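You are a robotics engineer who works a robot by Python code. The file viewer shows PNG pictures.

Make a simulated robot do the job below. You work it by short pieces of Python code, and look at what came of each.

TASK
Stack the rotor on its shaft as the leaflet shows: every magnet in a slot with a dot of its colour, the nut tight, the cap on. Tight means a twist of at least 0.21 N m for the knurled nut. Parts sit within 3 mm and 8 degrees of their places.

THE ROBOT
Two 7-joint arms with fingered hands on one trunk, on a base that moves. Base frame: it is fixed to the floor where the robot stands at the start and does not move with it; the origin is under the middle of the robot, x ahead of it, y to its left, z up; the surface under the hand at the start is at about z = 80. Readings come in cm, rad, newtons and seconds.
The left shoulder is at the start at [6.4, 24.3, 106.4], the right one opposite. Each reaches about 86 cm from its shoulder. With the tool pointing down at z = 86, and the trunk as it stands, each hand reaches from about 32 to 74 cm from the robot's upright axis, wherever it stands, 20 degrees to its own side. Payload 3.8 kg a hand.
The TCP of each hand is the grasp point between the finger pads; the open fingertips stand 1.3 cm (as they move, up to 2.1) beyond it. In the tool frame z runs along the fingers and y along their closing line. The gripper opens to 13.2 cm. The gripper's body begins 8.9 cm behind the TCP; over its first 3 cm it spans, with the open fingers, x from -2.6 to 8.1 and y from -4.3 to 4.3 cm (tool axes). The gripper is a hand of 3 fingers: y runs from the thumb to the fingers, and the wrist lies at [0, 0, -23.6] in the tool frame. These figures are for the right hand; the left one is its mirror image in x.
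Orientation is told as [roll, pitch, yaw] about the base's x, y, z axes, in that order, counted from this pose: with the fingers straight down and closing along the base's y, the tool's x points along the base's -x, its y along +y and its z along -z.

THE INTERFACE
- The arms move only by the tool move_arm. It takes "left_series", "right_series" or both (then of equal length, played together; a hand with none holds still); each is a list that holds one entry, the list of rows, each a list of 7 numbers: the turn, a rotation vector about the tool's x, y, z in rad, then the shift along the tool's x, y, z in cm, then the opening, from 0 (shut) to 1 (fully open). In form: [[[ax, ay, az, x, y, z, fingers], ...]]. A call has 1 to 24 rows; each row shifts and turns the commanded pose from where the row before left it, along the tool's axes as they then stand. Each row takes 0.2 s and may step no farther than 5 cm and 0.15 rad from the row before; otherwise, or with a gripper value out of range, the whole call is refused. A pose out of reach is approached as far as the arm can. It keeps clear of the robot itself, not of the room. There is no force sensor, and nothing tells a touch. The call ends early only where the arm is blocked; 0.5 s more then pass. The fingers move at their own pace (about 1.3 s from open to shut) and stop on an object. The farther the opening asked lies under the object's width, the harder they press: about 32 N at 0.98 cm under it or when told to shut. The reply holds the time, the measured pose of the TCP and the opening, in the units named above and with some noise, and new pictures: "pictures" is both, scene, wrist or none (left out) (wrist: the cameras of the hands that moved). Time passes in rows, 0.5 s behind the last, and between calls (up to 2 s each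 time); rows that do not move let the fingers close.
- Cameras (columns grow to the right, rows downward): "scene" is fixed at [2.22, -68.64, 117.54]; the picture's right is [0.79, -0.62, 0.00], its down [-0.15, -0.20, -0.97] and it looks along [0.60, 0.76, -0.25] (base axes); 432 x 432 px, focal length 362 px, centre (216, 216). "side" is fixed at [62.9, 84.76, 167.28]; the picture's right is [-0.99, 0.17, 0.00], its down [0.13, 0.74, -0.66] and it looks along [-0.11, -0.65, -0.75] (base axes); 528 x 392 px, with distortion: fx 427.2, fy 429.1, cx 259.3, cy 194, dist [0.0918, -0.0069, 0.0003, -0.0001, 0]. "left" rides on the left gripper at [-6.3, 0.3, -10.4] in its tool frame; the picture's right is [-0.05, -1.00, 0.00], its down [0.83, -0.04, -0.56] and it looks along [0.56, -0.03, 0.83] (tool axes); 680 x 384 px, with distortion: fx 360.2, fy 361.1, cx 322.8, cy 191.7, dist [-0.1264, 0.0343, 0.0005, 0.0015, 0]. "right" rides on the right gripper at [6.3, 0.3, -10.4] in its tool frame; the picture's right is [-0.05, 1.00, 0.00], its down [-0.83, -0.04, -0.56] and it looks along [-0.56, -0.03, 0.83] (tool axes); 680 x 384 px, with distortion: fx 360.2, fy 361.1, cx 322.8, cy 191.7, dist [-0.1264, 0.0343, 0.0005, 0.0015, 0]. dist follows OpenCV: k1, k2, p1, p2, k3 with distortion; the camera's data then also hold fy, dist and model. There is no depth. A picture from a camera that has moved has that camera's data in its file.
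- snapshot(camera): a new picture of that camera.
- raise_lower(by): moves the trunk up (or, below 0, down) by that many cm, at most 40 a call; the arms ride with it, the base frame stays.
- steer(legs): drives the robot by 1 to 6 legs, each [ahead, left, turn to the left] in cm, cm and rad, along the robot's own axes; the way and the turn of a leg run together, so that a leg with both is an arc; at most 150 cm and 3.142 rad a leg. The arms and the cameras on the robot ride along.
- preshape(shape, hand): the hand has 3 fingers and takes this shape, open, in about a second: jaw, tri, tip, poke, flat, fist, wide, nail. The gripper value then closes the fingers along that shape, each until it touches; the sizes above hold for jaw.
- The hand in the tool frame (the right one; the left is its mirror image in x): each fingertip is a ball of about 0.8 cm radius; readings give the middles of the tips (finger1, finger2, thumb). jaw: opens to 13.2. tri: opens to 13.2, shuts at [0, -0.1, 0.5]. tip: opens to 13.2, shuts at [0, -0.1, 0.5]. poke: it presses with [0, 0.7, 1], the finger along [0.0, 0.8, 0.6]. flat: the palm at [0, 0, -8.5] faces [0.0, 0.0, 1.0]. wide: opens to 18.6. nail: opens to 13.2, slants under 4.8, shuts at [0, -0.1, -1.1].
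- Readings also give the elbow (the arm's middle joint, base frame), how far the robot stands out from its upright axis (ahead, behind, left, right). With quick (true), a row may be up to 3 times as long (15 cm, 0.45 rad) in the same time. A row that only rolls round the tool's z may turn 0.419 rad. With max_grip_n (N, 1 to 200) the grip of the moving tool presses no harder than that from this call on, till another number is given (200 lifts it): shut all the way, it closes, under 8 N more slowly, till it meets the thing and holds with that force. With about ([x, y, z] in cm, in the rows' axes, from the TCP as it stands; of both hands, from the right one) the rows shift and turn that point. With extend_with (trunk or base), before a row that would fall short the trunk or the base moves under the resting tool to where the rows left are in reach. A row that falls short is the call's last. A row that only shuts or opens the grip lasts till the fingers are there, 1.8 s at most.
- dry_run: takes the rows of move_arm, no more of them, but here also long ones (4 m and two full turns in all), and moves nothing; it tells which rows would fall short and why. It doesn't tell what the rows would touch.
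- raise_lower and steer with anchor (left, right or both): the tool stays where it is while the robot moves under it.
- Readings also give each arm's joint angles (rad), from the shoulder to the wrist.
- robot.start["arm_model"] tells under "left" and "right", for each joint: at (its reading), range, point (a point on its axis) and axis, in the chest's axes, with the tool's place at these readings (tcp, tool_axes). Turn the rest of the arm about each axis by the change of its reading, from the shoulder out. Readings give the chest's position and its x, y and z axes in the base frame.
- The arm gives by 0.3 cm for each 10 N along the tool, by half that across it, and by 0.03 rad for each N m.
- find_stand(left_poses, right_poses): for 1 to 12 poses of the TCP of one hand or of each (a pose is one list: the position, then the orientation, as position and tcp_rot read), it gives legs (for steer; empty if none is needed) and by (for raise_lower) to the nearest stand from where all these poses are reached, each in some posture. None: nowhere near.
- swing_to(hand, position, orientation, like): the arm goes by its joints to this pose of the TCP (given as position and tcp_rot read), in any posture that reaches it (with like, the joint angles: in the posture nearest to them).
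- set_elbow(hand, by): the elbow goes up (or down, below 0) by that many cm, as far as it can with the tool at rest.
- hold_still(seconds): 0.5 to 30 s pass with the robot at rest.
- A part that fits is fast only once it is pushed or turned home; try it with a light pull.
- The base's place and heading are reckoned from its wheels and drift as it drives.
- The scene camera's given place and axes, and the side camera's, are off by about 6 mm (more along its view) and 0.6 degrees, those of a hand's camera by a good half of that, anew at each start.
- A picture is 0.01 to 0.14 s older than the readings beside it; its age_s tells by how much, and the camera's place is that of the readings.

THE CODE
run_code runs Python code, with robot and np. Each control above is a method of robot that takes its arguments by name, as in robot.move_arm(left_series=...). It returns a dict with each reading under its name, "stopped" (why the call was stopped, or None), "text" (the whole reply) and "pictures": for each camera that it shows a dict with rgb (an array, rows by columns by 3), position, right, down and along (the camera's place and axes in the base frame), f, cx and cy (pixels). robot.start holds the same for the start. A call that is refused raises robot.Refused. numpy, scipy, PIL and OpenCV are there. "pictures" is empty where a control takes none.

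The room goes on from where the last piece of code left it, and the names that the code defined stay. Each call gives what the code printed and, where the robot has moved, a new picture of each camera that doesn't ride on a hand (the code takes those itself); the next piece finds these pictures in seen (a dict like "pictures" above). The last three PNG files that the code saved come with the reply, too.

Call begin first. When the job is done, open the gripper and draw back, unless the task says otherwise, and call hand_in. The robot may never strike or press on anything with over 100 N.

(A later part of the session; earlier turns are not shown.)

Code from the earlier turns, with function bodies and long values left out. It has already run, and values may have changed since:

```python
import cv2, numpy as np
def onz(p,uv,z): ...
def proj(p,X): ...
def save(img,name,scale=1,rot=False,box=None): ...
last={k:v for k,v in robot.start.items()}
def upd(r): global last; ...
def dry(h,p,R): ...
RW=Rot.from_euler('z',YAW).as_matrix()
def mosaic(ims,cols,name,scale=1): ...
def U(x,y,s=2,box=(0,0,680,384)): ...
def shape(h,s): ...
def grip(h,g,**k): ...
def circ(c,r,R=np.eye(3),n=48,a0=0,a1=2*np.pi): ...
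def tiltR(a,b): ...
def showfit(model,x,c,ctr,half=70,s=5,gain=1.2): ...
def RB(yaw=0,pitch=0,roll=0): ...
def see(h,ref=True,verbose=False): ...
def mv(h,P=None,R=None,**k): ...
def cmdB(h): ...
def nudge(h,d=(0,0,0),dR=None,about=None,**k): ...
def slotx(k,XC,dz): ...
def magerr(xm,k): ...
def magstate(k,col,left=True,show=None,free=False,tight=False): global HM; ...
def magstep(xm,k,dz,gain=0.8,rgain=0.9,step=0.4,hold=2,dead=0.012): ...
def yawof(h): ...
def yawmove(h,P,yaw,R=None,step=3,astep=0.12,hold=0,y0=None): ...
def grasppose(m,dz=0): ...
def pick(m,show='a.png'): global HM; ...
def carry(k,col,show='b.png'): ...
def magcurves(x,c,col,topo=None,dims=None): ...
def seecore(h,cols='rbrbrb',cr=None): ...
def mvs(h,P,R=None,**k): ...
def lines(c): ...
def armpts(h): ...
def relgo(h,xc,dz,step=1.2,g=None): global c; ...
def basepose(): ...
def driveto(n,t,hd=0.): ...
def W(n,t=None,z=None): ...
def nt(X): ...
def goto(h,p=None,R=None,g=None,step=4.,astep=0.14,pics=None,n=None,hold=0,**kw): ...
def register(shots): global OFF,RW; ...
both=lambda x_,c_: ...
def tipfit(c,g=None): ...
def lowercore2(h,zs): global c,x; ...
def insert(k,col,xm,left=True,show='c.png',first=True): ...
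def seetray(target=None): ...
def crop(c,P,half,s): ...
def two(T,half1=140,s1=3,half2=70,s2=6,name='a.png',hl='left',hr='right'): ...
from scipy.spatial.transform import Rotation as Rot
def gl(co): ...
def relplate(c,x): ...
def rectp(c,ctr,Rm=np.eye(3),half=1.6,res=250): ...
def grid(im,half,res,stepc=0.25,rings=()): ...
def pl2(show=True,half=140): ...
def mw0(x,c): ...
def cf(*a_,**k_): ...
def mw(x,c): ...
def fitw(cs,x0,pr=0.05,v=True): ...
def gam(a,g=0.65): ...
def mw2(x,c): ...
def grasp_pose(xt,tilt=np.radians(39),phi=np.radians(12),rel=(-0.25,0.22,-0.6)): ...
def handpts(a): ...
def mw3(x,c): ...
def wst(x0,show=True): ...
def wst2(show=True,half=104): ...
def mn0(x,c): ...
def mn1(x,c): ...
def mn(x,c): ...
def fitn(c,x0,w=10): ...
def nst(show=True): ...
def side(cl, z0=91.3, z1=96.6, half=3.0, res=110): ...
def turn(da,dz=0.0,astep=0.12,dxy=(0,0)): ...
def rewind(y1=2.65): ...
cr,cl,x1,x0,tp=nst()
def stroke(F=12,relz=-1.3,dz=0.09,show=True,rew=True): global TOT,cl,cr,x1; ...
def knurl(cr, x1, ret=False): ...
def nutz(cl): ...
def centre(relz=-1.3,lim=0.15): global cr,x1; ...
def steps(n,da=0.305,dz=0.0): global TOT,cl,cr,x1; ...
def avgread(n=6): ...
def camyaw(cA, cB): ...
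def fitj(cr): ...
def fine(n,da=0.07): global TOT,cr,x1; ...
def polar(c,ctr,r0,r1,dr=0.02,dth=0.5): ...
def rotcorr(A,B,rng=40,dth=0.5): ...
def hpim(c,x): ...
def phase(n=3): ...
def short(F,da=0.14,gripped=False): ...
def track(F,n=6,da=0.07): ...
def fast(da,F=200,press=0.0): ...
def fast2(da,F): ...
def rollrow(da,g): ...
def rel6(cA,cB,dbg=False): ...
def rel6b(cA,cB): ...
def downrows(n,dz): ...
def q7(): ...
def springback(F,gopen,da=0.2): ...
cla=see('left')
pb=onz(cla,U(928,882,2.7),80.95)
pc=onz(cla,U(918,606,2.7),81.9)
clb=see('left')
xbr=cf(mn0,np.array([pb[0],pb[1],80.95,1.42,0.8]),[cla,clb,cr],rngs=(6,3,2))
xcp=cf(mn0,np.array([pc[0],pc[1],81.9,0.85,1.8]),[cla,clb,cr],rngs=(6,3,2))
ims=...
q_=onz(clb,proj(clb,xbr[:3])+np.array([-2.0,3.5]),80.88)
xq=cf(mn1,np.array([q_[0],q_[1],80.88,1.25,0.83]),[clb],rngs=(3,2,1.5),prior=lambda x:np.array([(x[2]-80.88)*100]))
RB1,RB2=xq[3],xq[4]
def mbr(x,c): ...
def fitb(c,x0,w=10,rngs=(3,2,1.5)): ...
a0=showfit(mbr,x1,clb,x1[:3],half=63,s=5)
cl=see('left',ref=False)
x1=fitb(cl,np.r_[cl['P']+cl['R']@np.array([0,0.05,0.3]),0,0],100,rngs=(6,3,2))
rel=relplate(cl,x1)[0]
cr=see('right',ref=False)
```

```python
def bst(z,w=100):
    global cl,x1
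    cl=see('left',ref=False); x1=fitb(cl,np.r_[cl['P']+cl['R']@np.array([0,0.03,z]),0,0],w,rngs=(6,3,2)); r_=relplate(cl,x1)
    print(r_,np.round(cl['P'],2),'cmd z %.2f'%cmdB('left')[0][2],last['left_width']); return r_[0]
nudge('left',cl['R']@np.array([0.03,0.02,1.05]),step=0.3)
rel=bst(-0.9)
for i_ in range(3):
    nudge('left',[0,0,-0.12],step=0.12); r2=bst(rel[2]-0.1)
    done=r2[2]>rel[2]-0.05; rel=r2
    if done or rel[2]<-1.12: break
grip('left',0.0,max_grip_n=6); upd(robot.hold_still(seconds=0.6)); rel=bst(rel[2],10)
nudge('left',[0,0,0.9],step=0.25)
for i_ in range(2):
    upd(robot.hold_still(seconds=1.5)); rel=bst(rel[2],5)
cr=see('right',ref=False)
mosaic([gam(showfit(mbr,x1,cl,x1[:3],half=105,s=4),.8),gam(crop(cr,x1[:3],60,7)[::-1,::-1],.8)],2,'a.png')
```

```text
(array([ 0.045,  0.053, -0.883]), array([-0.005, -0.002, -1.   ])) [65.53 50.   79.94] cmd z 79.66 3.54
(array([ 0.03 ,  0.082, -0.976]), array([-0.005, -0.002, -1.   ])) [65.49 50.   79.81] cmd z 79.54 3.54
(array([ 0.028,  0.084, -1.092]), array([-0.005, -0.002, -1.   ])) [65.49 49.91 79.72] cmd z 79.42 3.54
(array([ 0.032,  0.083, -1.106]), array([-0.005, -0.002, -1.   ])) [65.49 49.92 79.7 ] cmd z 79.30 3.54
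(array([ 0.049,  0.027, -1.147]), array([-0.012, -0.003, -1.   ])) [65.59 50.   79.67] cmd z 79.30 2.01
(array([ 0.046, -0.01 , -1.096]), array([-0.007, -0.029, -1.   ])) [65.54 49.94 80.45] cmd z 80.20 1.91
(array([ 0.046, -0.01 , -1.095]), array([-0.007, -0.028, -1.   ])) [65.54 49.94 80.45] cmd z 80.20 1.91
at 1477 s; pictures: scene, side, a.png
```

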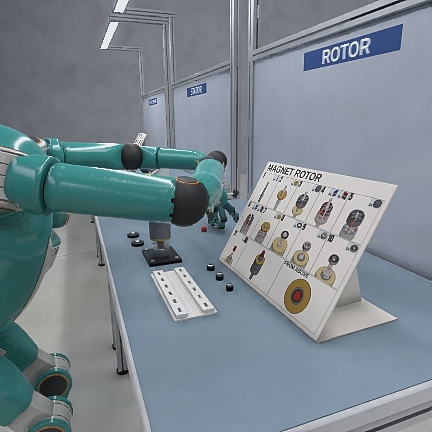

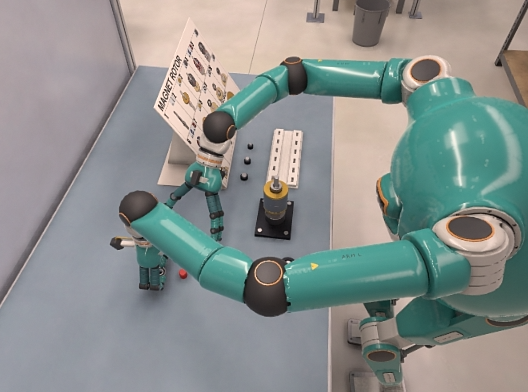

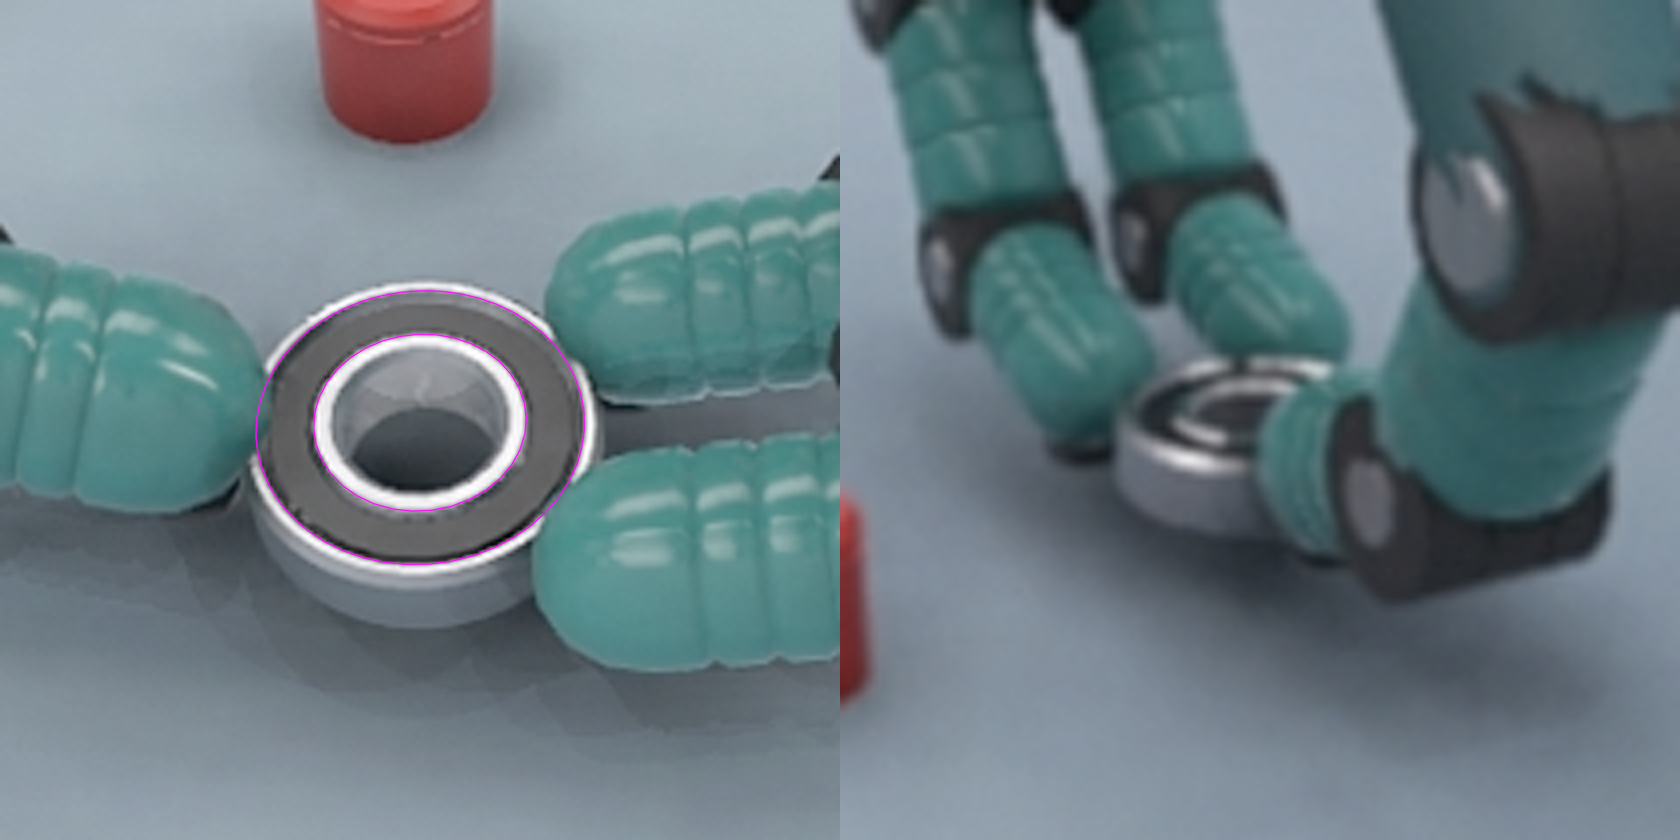

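```python
BREL=np.array([0.046,-0.01,-1.095]); BN=np.array([-0.007,-0.028,-1.0])
nudge('left',[0,0,6],step=0.8)
mvs('right',[56,33,101],RB(1.3,-0.6))
mvs('right',[44,19,103],RB(1.57,-0.7))
mvs('right',[41,20.5,96.0],RB(1.57,-0.8))
def levelR(yaw,N_):
    R_=RB(yaw); v=R_@N_; v/=np.linalg.norm(v); ax_=np.cross(v,[0,0,1.]); return Rot.from_rotvec(ax_).as_matrix()@R_
Rb=levelR(0.0,BN)
mv('left',[55,44,95],Rb,step=1.2)
mv('left',[44,33,98.5],Rb,step=1.2)
mv('left',np.array([40.93,30.61,97.7])-Rb@BREL,Rb,step=0.7)
def bs(show=True):
    global cl,cr,x1,x0,tp
    cl=see('left'); cr=see('right')
    x0=np.r_[cl['P']+cl['R']@BREL,0,0]; x1=fitb(cl,x0,5,rngs=(5,3,2)); tp=tipfit(cl)
    print('own',relplate(cl,x1),'x',np.round(x1,3),'tip',tp,'tipR',tipfit(cr),'w',last['left_width'])
    if show: mosaic([side(cr,92.0,99.0,3.5,120),gam(showfit(mbr,x1,cl,x1[:3],half=105,s=4),.8)],2,'a.png')
bs()
```

```text
own (array([-0.077, -0.07 , -1.197]), array([ 0.108, -0.236, -0.966])) x [41.192 30.592 97.901  0.211 -0.12 ] tip [40.863 30.603] tipR [40.816 29.943] w 1.63
at 1490 s; pictures: scene, side, a.png
```

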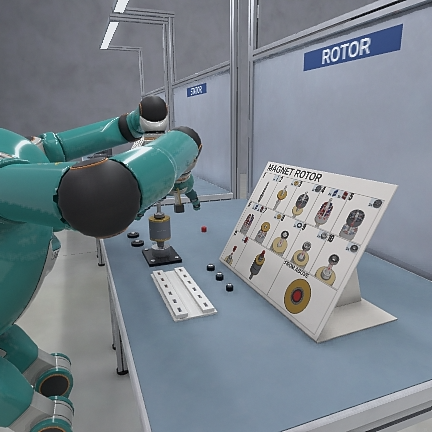

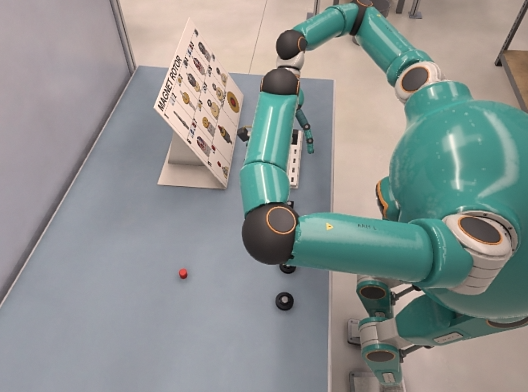

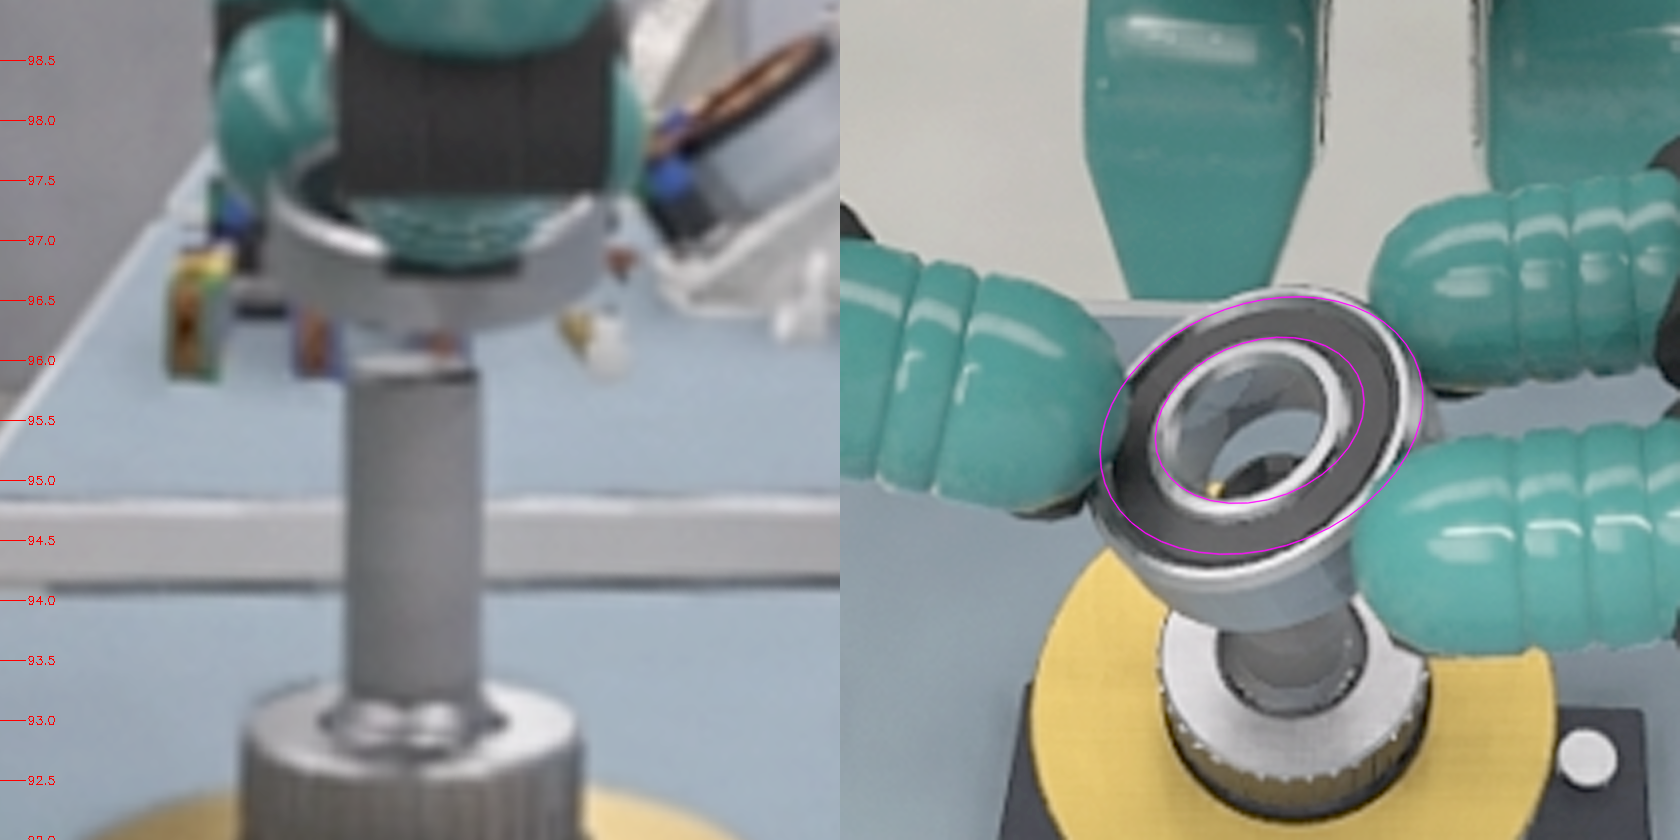

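```python
cl0=cl
xa=fitb(cl0,[41.1,30.6,97.5,0.38,0.0],0.3,rngs=(8,5,3,2)); print(np.round(xa,3),relplate(cl0,xa))
cl=see('left'); xb_=fitb(cl,xa,0.3,rngs=(5,3,2)); print(np.round(xb_,3),relplate(cl,xb_),tipfit(cl))
cr=see('right')
mosaic([gam(showfit(mbr,xb_,cr,xb_[:3],half=60,s=7),.8),gam(showfit(mbr,xb_,cl,xb_[:3],half=105,s=4),.8)],2,'a.png')
```

```text
[41.083 30.457 97.618  0.334 -0.02 ] (array([ 0.036, -0.197, -0.912]), array([ 0.009, -0.354, -0.935]))
[41.082 30.457 97.616  0.334 -0.019] (array([ 0.037, -0.197, -0.91 ]), array([ 0.009, -0.354, -0.935])) [40.865 30.603]
at 1490 s; pictures: a.png
```

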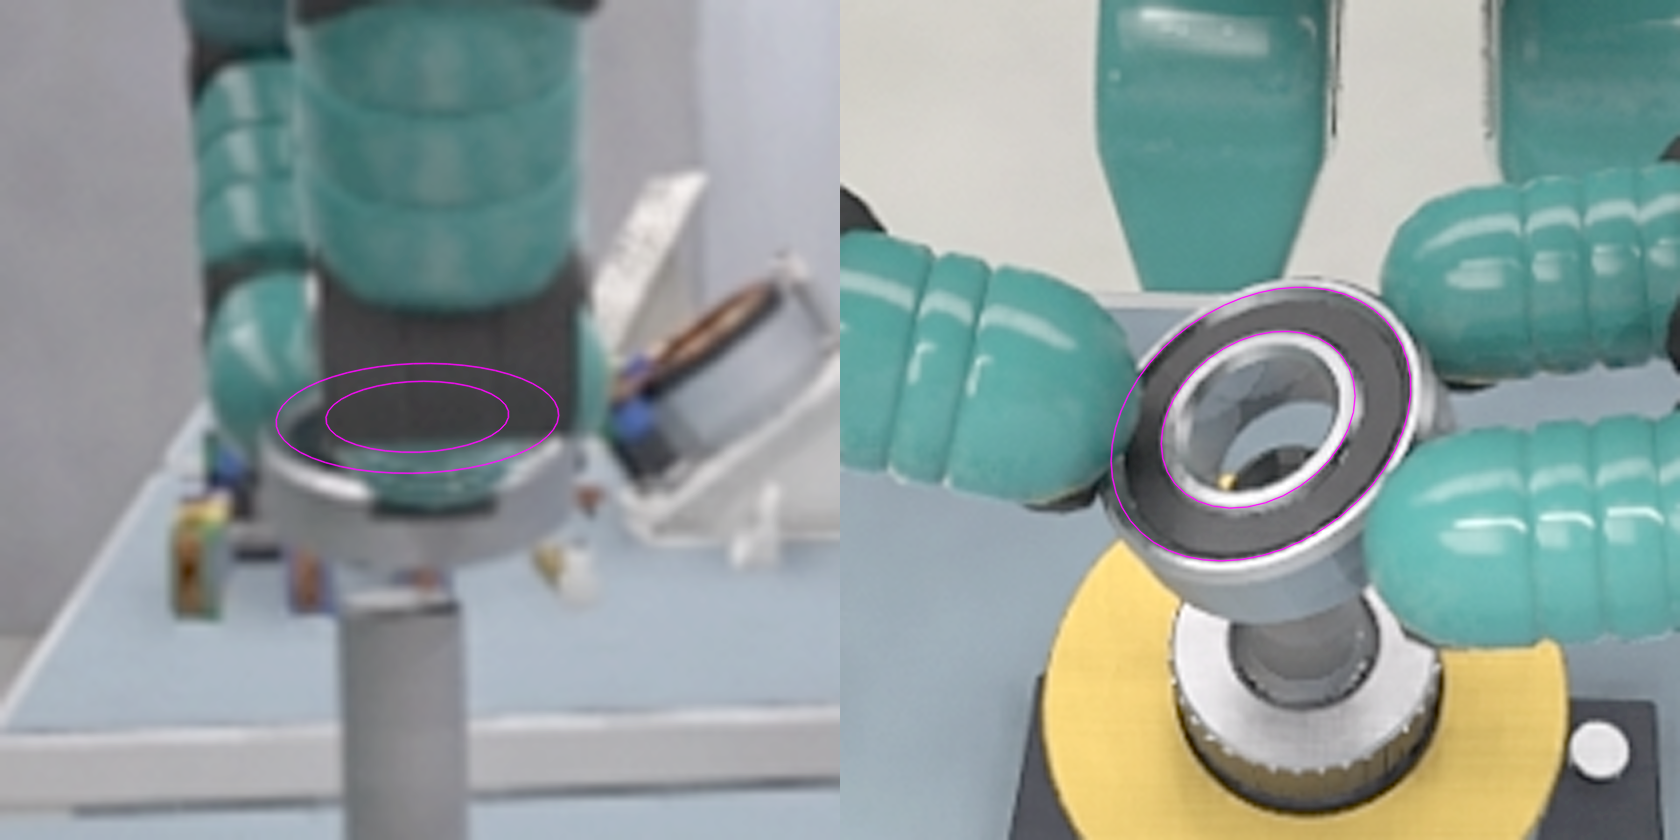

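```python
def bs(show=True,w=0.5):
    global cl,cr,x1,tp,BREL,BN
    cl=see('left'); cr=see('right')
    v=cl['R']@BN; v/=np.linalg.norm(v); rv=np.cross([0,0,1.],v)
    x0=np.r_[cl['P']+cl['R']@BREL,rv[:2]]; x1=fitb(cl,x0,w,rngs=(6,4,2)); tp=tipfit(cl)
    BREL,BN=relplate(cl,x1)
    print('own',BREL,BN,'x',np.round(x1,3),'tip',tp,'w',last['left_width'])
    if show: mosaic([side(cr,92.0,99.0,3.5,120),gam(showfit(mbr,x1,cl,x1[:3],half=105,s=4),.8)],2,'a.png')
def bmove(tgt,gain=1.0,rg=1.0,step=0.15,astep=0.03):
    P_,R_=cmdB('left')
    dR=Rot.from_rotvec(-rg*np.r_[x1[3:5],0]).as_matrix()
    d=np.array(tgt)-x1[:3]; d[:2]*=gain
    off=R_@BREL
    mv('left',P_+off+d-dR@off,dR@R_,step=step,astep=astep)
BREL,BN=relplate(cl,xb_); x1=xb_
bmove([40.88,30.6,97.25],gain=0.8)
bs()
```

```text
own [ 0.053 -0.199 -0.889] [ 0.009 -0.353 -0.936] x [40.941 30.56  97.242 -0.002 -0.001] tip [40.902 30.613] w 1.63
at 1493 s; pictures: scene, side, a.png
```

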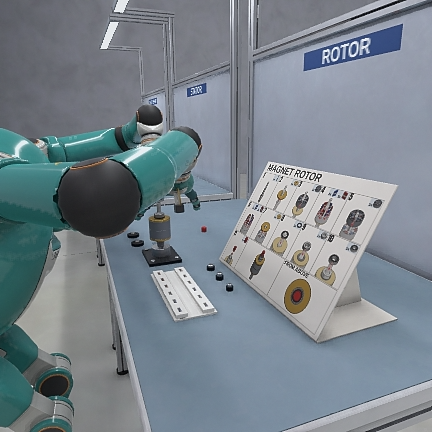

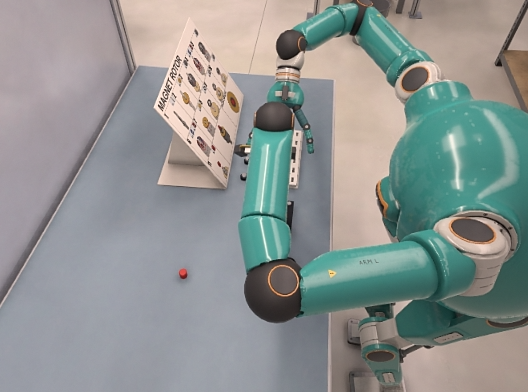

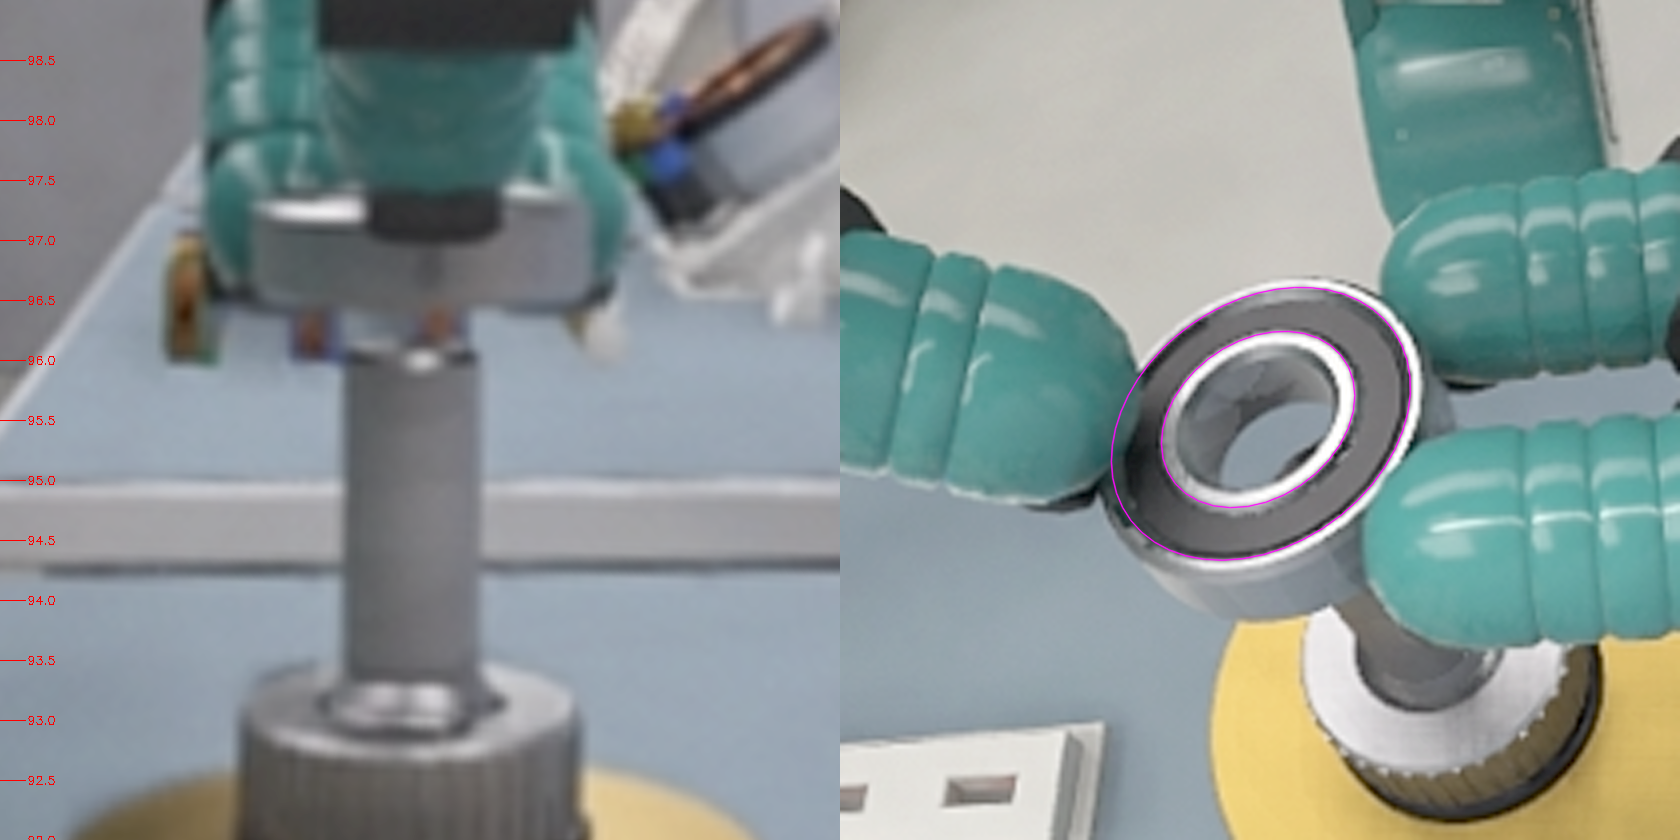

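```python
xn_=fitj(cl); print('nut',np.round(xn_,3))
ty=0.5*(xn_[1]+tp[1])
nudge('left',[-0.06,0.7*(ty-x1[1]),-0.2],step=0.1)
bs(); xn_=fitj(cl); print('nut',np.round(xn_,3))
```

```text
nut [40.956 30.735 93.15  -0.     0.   ]
own [ 0.055 -0.199 -0.886] [ 0.009 -0.353 -0.936] x [40.824 30.585 96.984 -0.003 -0.002] tip [40.913 30.662] w 1.63
nut [40.955 30.731 93.151 -0.     0.   ]
at 1494 s; pictures: scene, side, a.png
```

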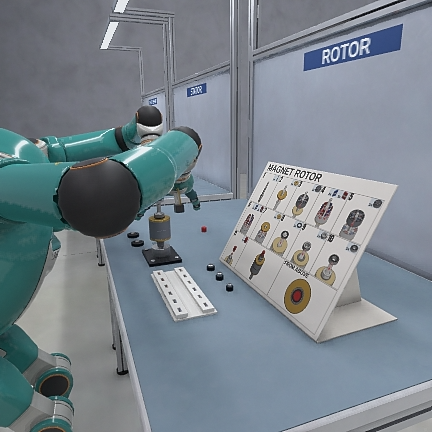

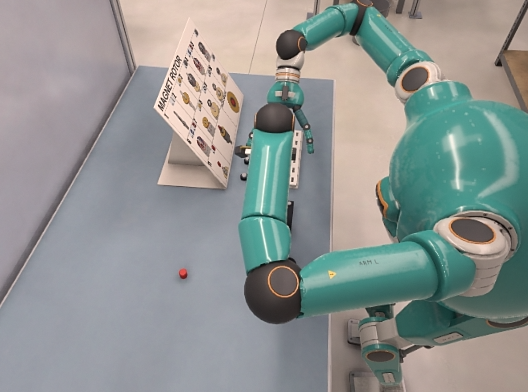

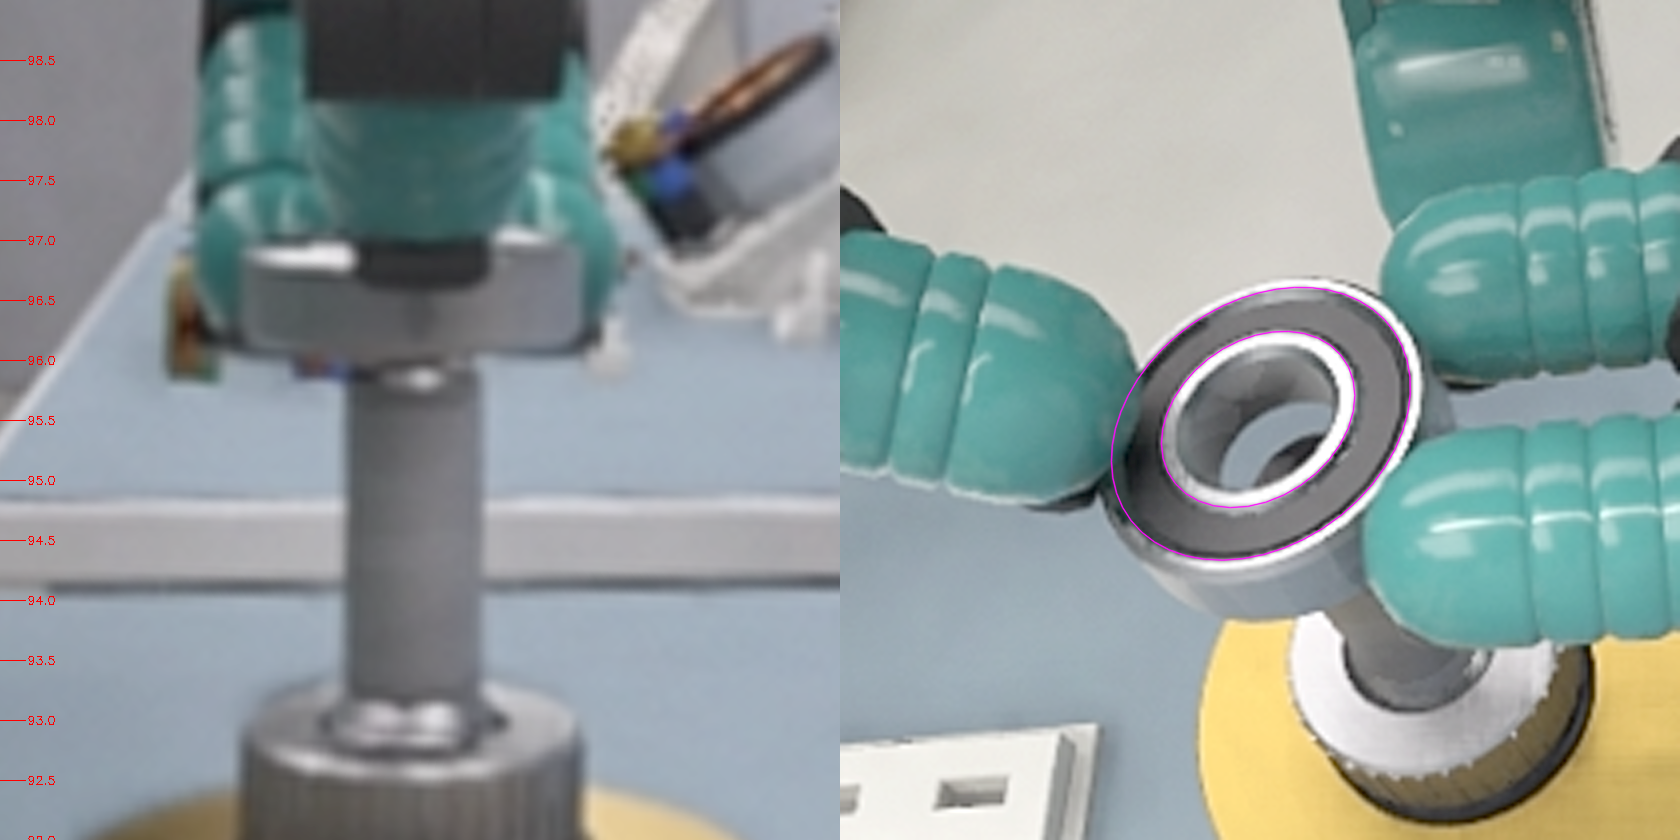

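```python
nudge('left',[0,0.05,-0.05],step=0.1); bs(False)
ims=[]
B0=BN.copy(); Z0=BREL[2]
for i_ in range(6):
    nudge('left',[0,0,-0.16],step=0.08); bs(False); ims.append(side(cr,94.5,98,2.5,120))
    if np.linalg.norm(BN-B0)>0.06 or abs(BREL[2]-Z0)>0.1: break
while len(ims)%3: ims.append(np.zeros_like(ims[0]))
mosaic(ims,3,'b.png'); bs()
```

```text
own [ 0.051 -0.2   -0.889] [ 0.006 -0.355 -0.935] x [40.909 30.681 97.069  0.     0.001] tip [40.864 30.651] w 1.63
own [ 0.047 -0.199 -0.898] [ 0.01  -0.354 -0.935] x [40.907 30.689 96.906 -0.002 -0.004] tip [40.855 30.64 ] w 1.63
own [ 0.045 -0.2   -0.899] [ 0.008 -0.355 -0.935] x [40.888 30.691 96.704 -0.    -0.001] tip [40.84  30.611] w 1.63
own [ 0.038 -0.202 -0.91 ] [ 0.006 -0.358 -0.934] x [40.963 30.654 96.62   0.004  0.002] tip [40.9   30.612] w 1.63
own [ 0.038 -0.202 -0.914] [ 0.011 -0.356 -0.934] x [40.929 30.672 96.439  0.001 -0.003] tip [40.926 30.672] w 1.63
own [ 0.04  -0.201 -0.909] [ 0.01  -0.356 -0.934] x [40.939 30.666 96.295  0.001 -0.002] tip [40.901 30.652] w 1.63
own [ 0.042 -0.2   -0.905] [ 0.009 -0.356 -0.934] x [40.871 30.655 96.19   0.002 -0.001] tip [40.859 30.608] w 1.61
own [ 0.042 -0.2   -0.905] [ 0.009 -0.356 -0.934] x [40.871 30.655 96.19   0.002 -0.001] tip [40.859 30.608] w 1.61
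at 1498 s; pictures: scene, side, b.png, a.png
```

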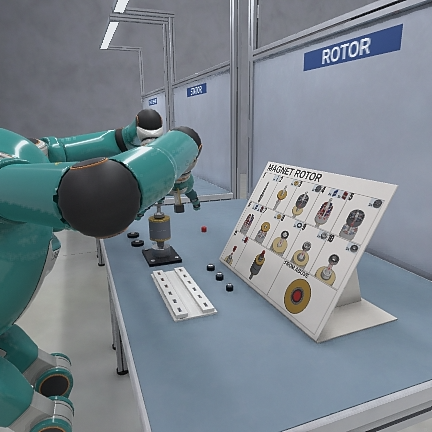

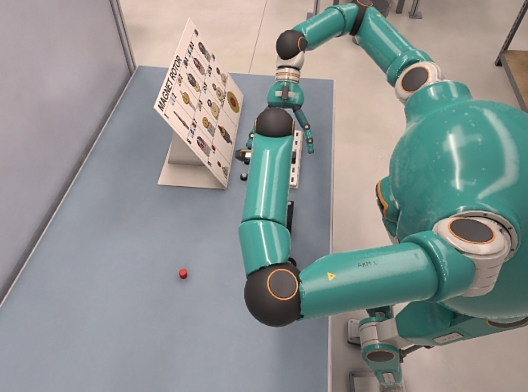

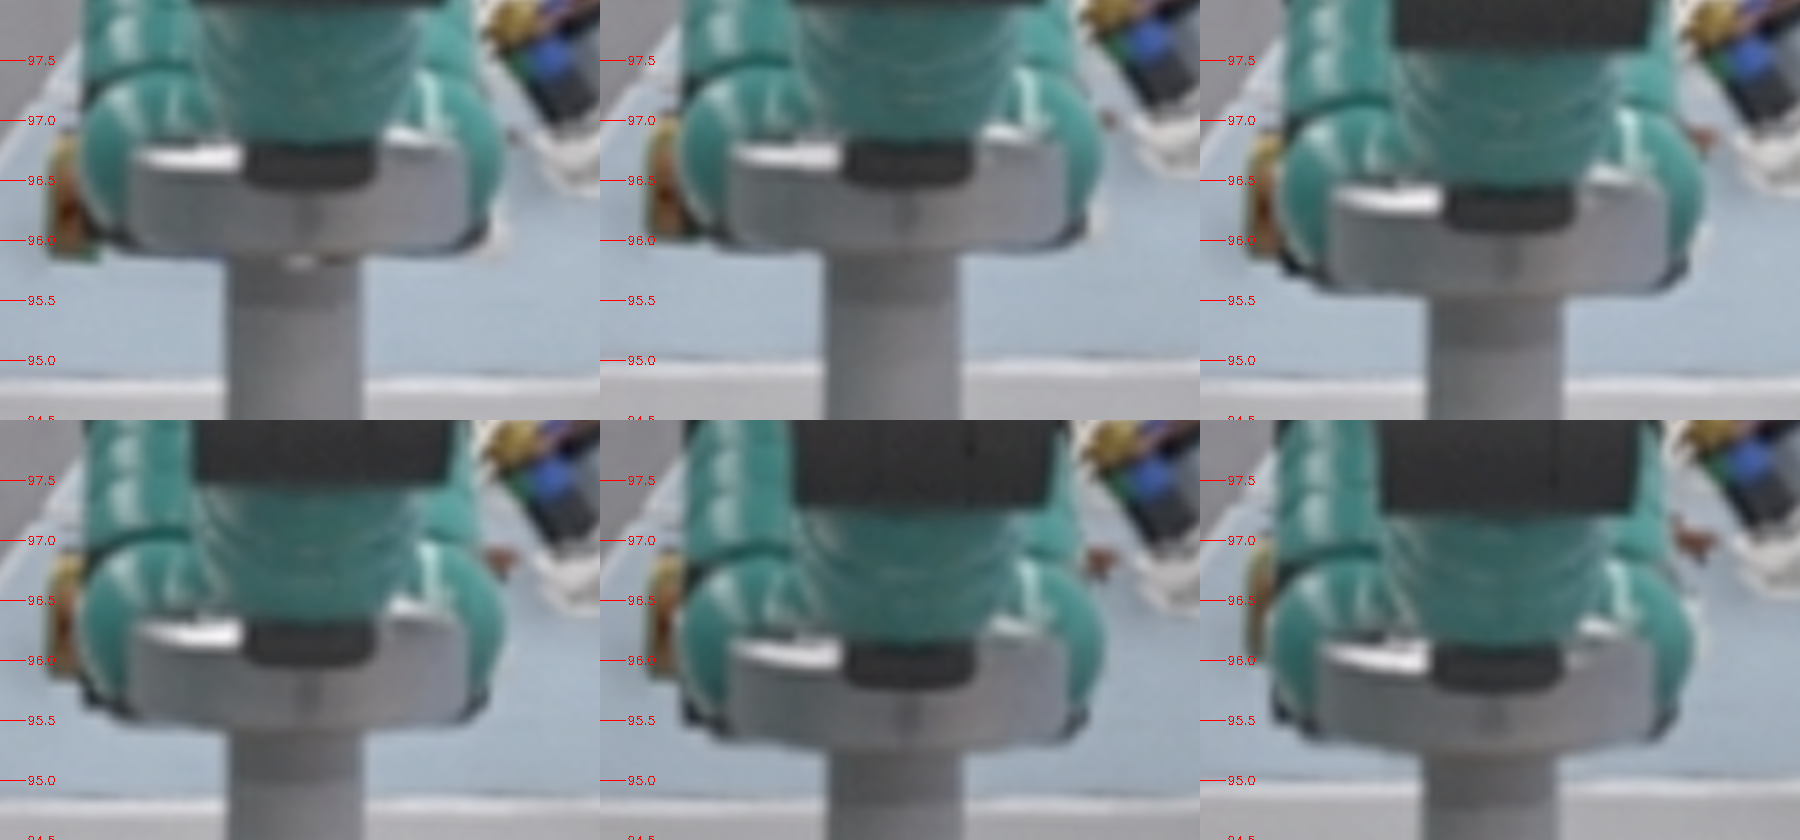

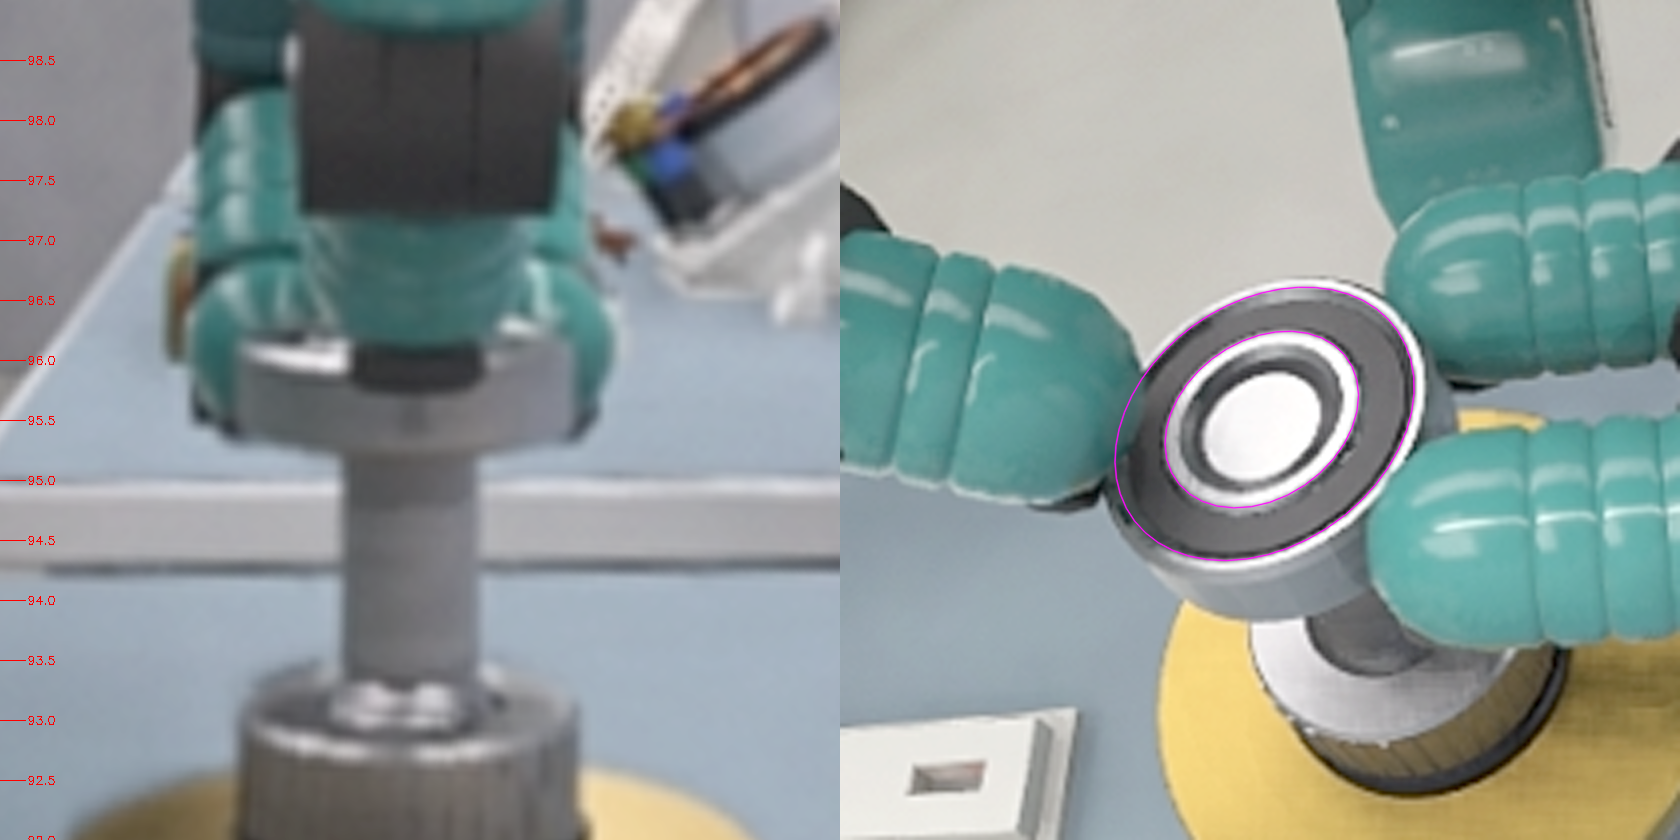

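```python
ims=[]
B0=BN.copy(); Z0=BREL[2]
for dz in (0.5,0.5,0.4,0.3,0.2,0.15):
    nudge('left',[0,0,-dz],step=0.12); bs(False); ims.append(side(cr,92.5,96.3,2.5,120))
    if np.linalg.norm(BN-B0)>0.08 or abs(BREL[2]-Z0)>0.15: break
while len(ims)%3: ims.append(np.zeros_like(ims[0]))
mosaic(ims,3,'b.png')
```

```text
own [ 0.031 -0.208 -0.92 ] [ 0.009 -0.356 -0.934] x [40.842 30.727 95.546  0.001 -0.002] tip [40.893 30.727] w 1.61
own [ 0.023 -0.209 -0.932] [ 0.011 -0.354 -0.935] x [40.879 30.694 95.196 -0.002 -0.003] tip [40.855 30.65 ] w 1.61
own [ 0.022 -0.218 -0.93 ] [ 0.009 -0.357 -0.934] x [40.873 30.736 94.81   0.002 -0.001] tip [40.849 30.697] w 1.61
own [ 0.024 -0.221 -0.93 ] [ 0.007 -0.356 -0.935] x [40.796 30.699 94.535  0.001  0.002] tip [40.921 30.603] w 1.61
own [ 0.022 -0.221 -0.931] [ 0.008 -0.356 -0.934] x [40.829 30.794 94.249  0.002  0.   ] tip [40.853 30.784] w 1.61
own [ 0.018 -0.17  -0.92 ] [-0.004 -0.292 -0.957] x [40.844 30.815 94.156 -0.067  0.013] tip [40.951 30.699] w 1.6
at 1504 s; pictures: scene, side, b.png
```

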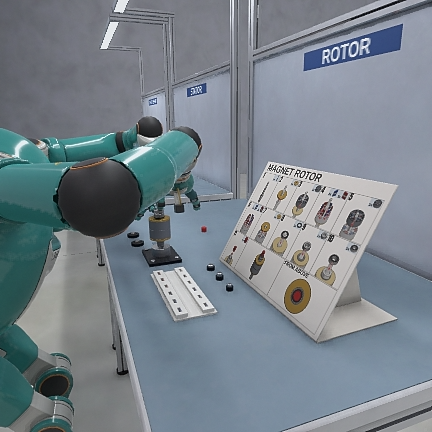

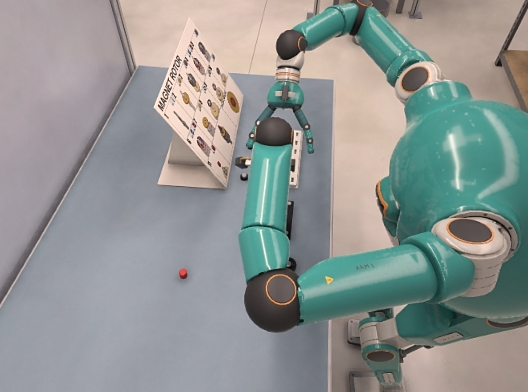

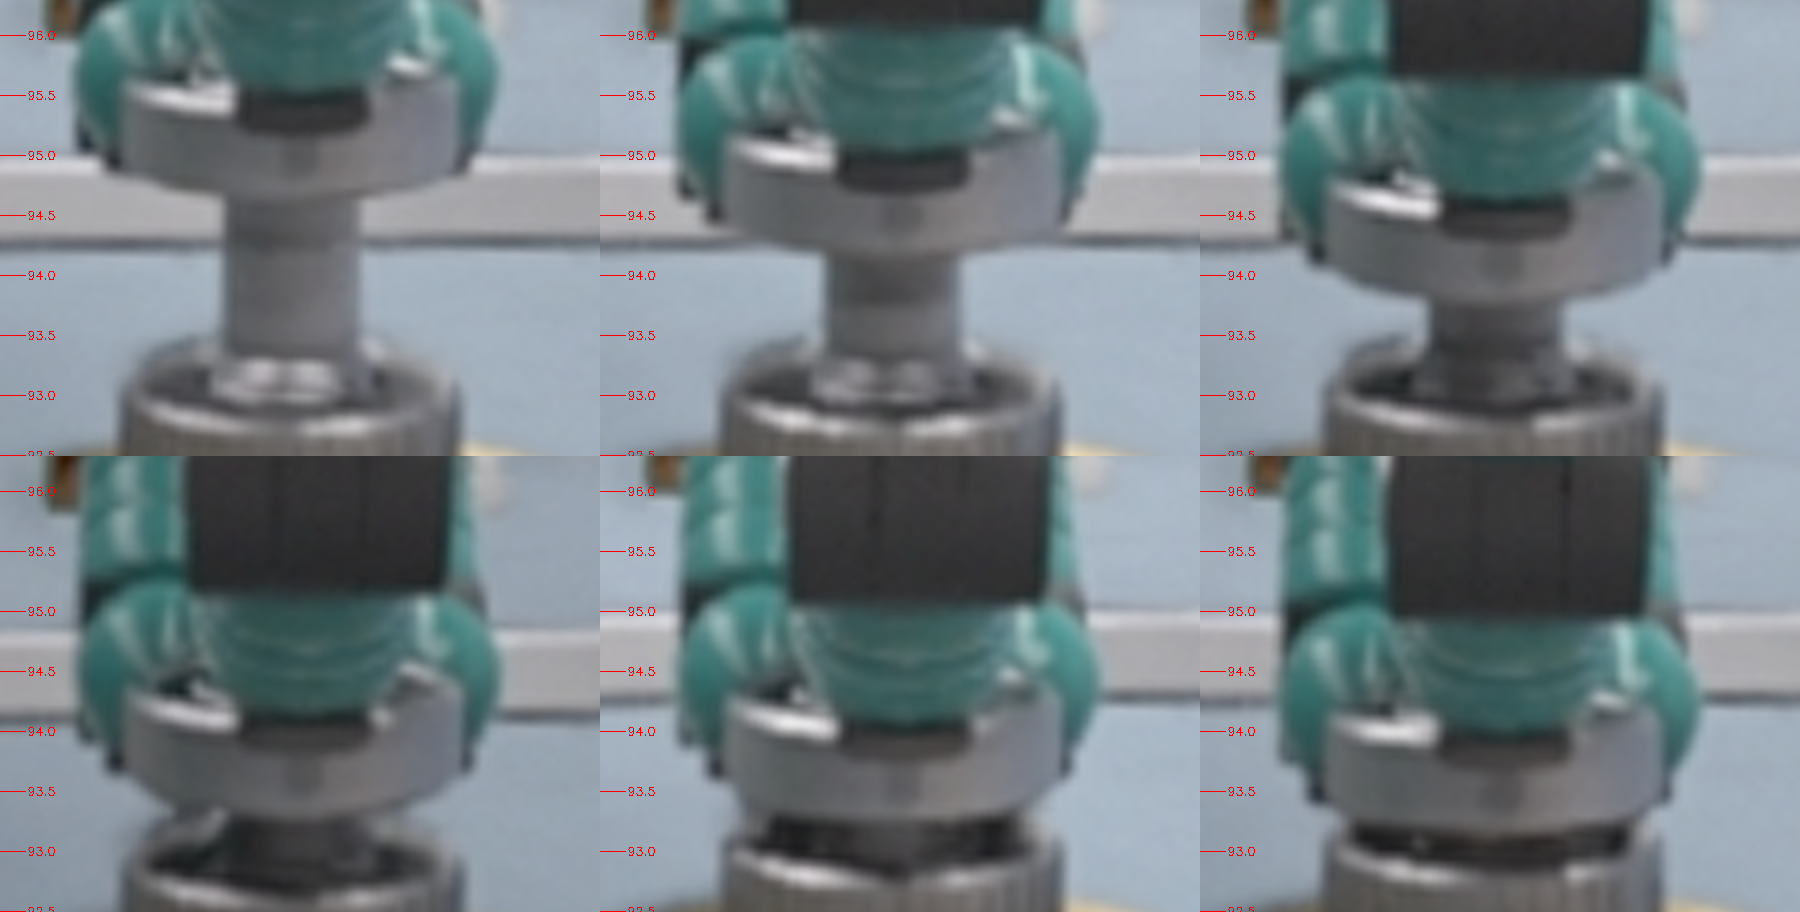

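```python
grip('left',0.28)
nudge('left',[0,0,4],step=0.6)
mv('left',[41,31,99],RB(0.0),step=1.0,astep=0.08)
cl=see('left'); cr=see('right')
x1=fitb(cl,[40.9,30.66,94.0,0,0],1,rngs=(6,4,2)); print(np.round(x1,3))
mosaic([side(cr,91.0,96.6,3.5,150),gam(showfit(mbr,x1,cl,x1[:3],half=70,s=6),.8)],2,'a.png')
```

```text
[40.865 30.668 93.932 -0.019  0.02 ]
at 1509 s; pictures: scene, side, a.png
```

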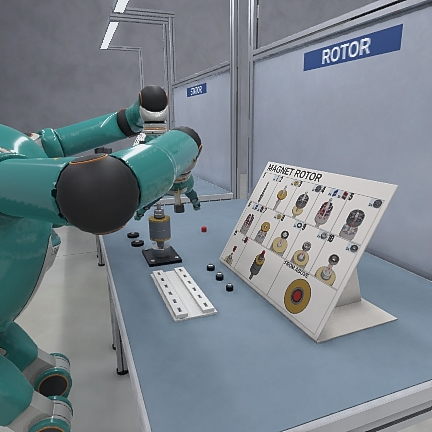

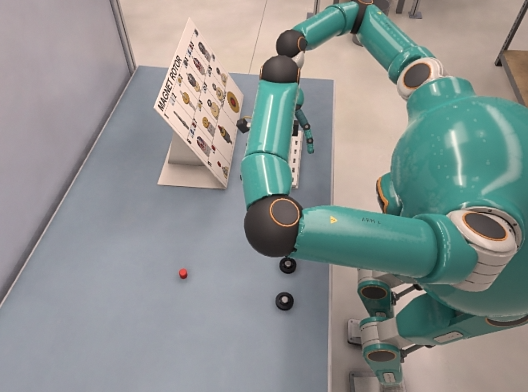

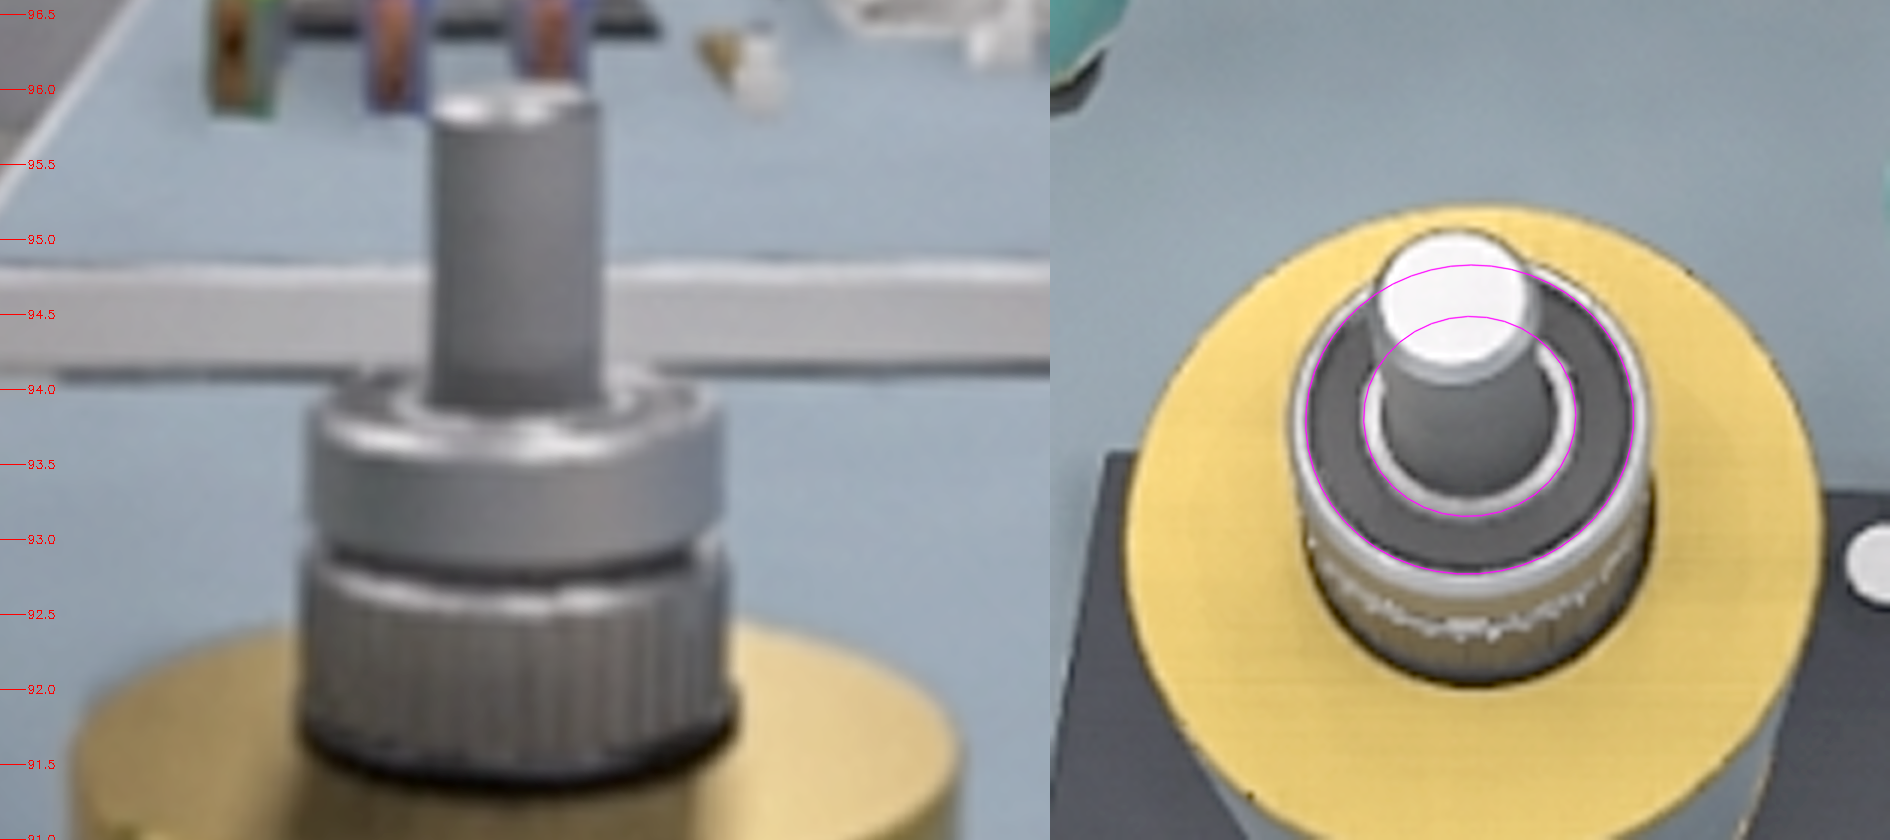

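```python
before=side(cr,91.0,96.6,3.0,150)
grip('left',0.125,max_grip_n=200)
cl=see('left'); off=cl['P']-cmdB('left')[0]; print(off,cl['tips'].tolist())
mv('left',np.array([40.9,30.62,96.6])-off,RB(0.0),step=0.6)
cl=see('left'); tp=tipfit(cl); print(cl['P'],tp)
nudge('left',np.r_[0.6*(tp-cl['P'][:2]-[0,0.03]),94.1-cl['P'][2]],step=0.4)
for dz in (0.3,0.2,0.25):
    nudge('left',[0,0,-dz],step=0.12); cl=see('left'); print(np.round(cl['P'],2),np.round(cmdB('left')[0],2))
mid=side(see('right'),91.0,96.6,3.0,150)
nudge('left',[0,0,1.2],step=0.4); grip('left',0.3); nudge('left',[0,0,4],step=1.0)
after=side(see('right'),91.0,96.6,3.0,150)
mosaic([before,mid,after],3,'a.png',0.7)
```

```text
[0.08  0.197 0.204] [[-1.2, 1.52, -1.03], [1.19, 1.6, -1.08], [0.05, -1.72, -1.12]]
[40.827 30.606 96.607] [40.784 30.651]
[40.91 30.58 93.73] [40.79 30.43 93.59]
[40.9  30.57 93.69] [40.79 30.43 93.39]
[40.89 30.56 93.53] [40.79 30.43 93.14]
at 1519 s; pictures: scene, side, a.png
```

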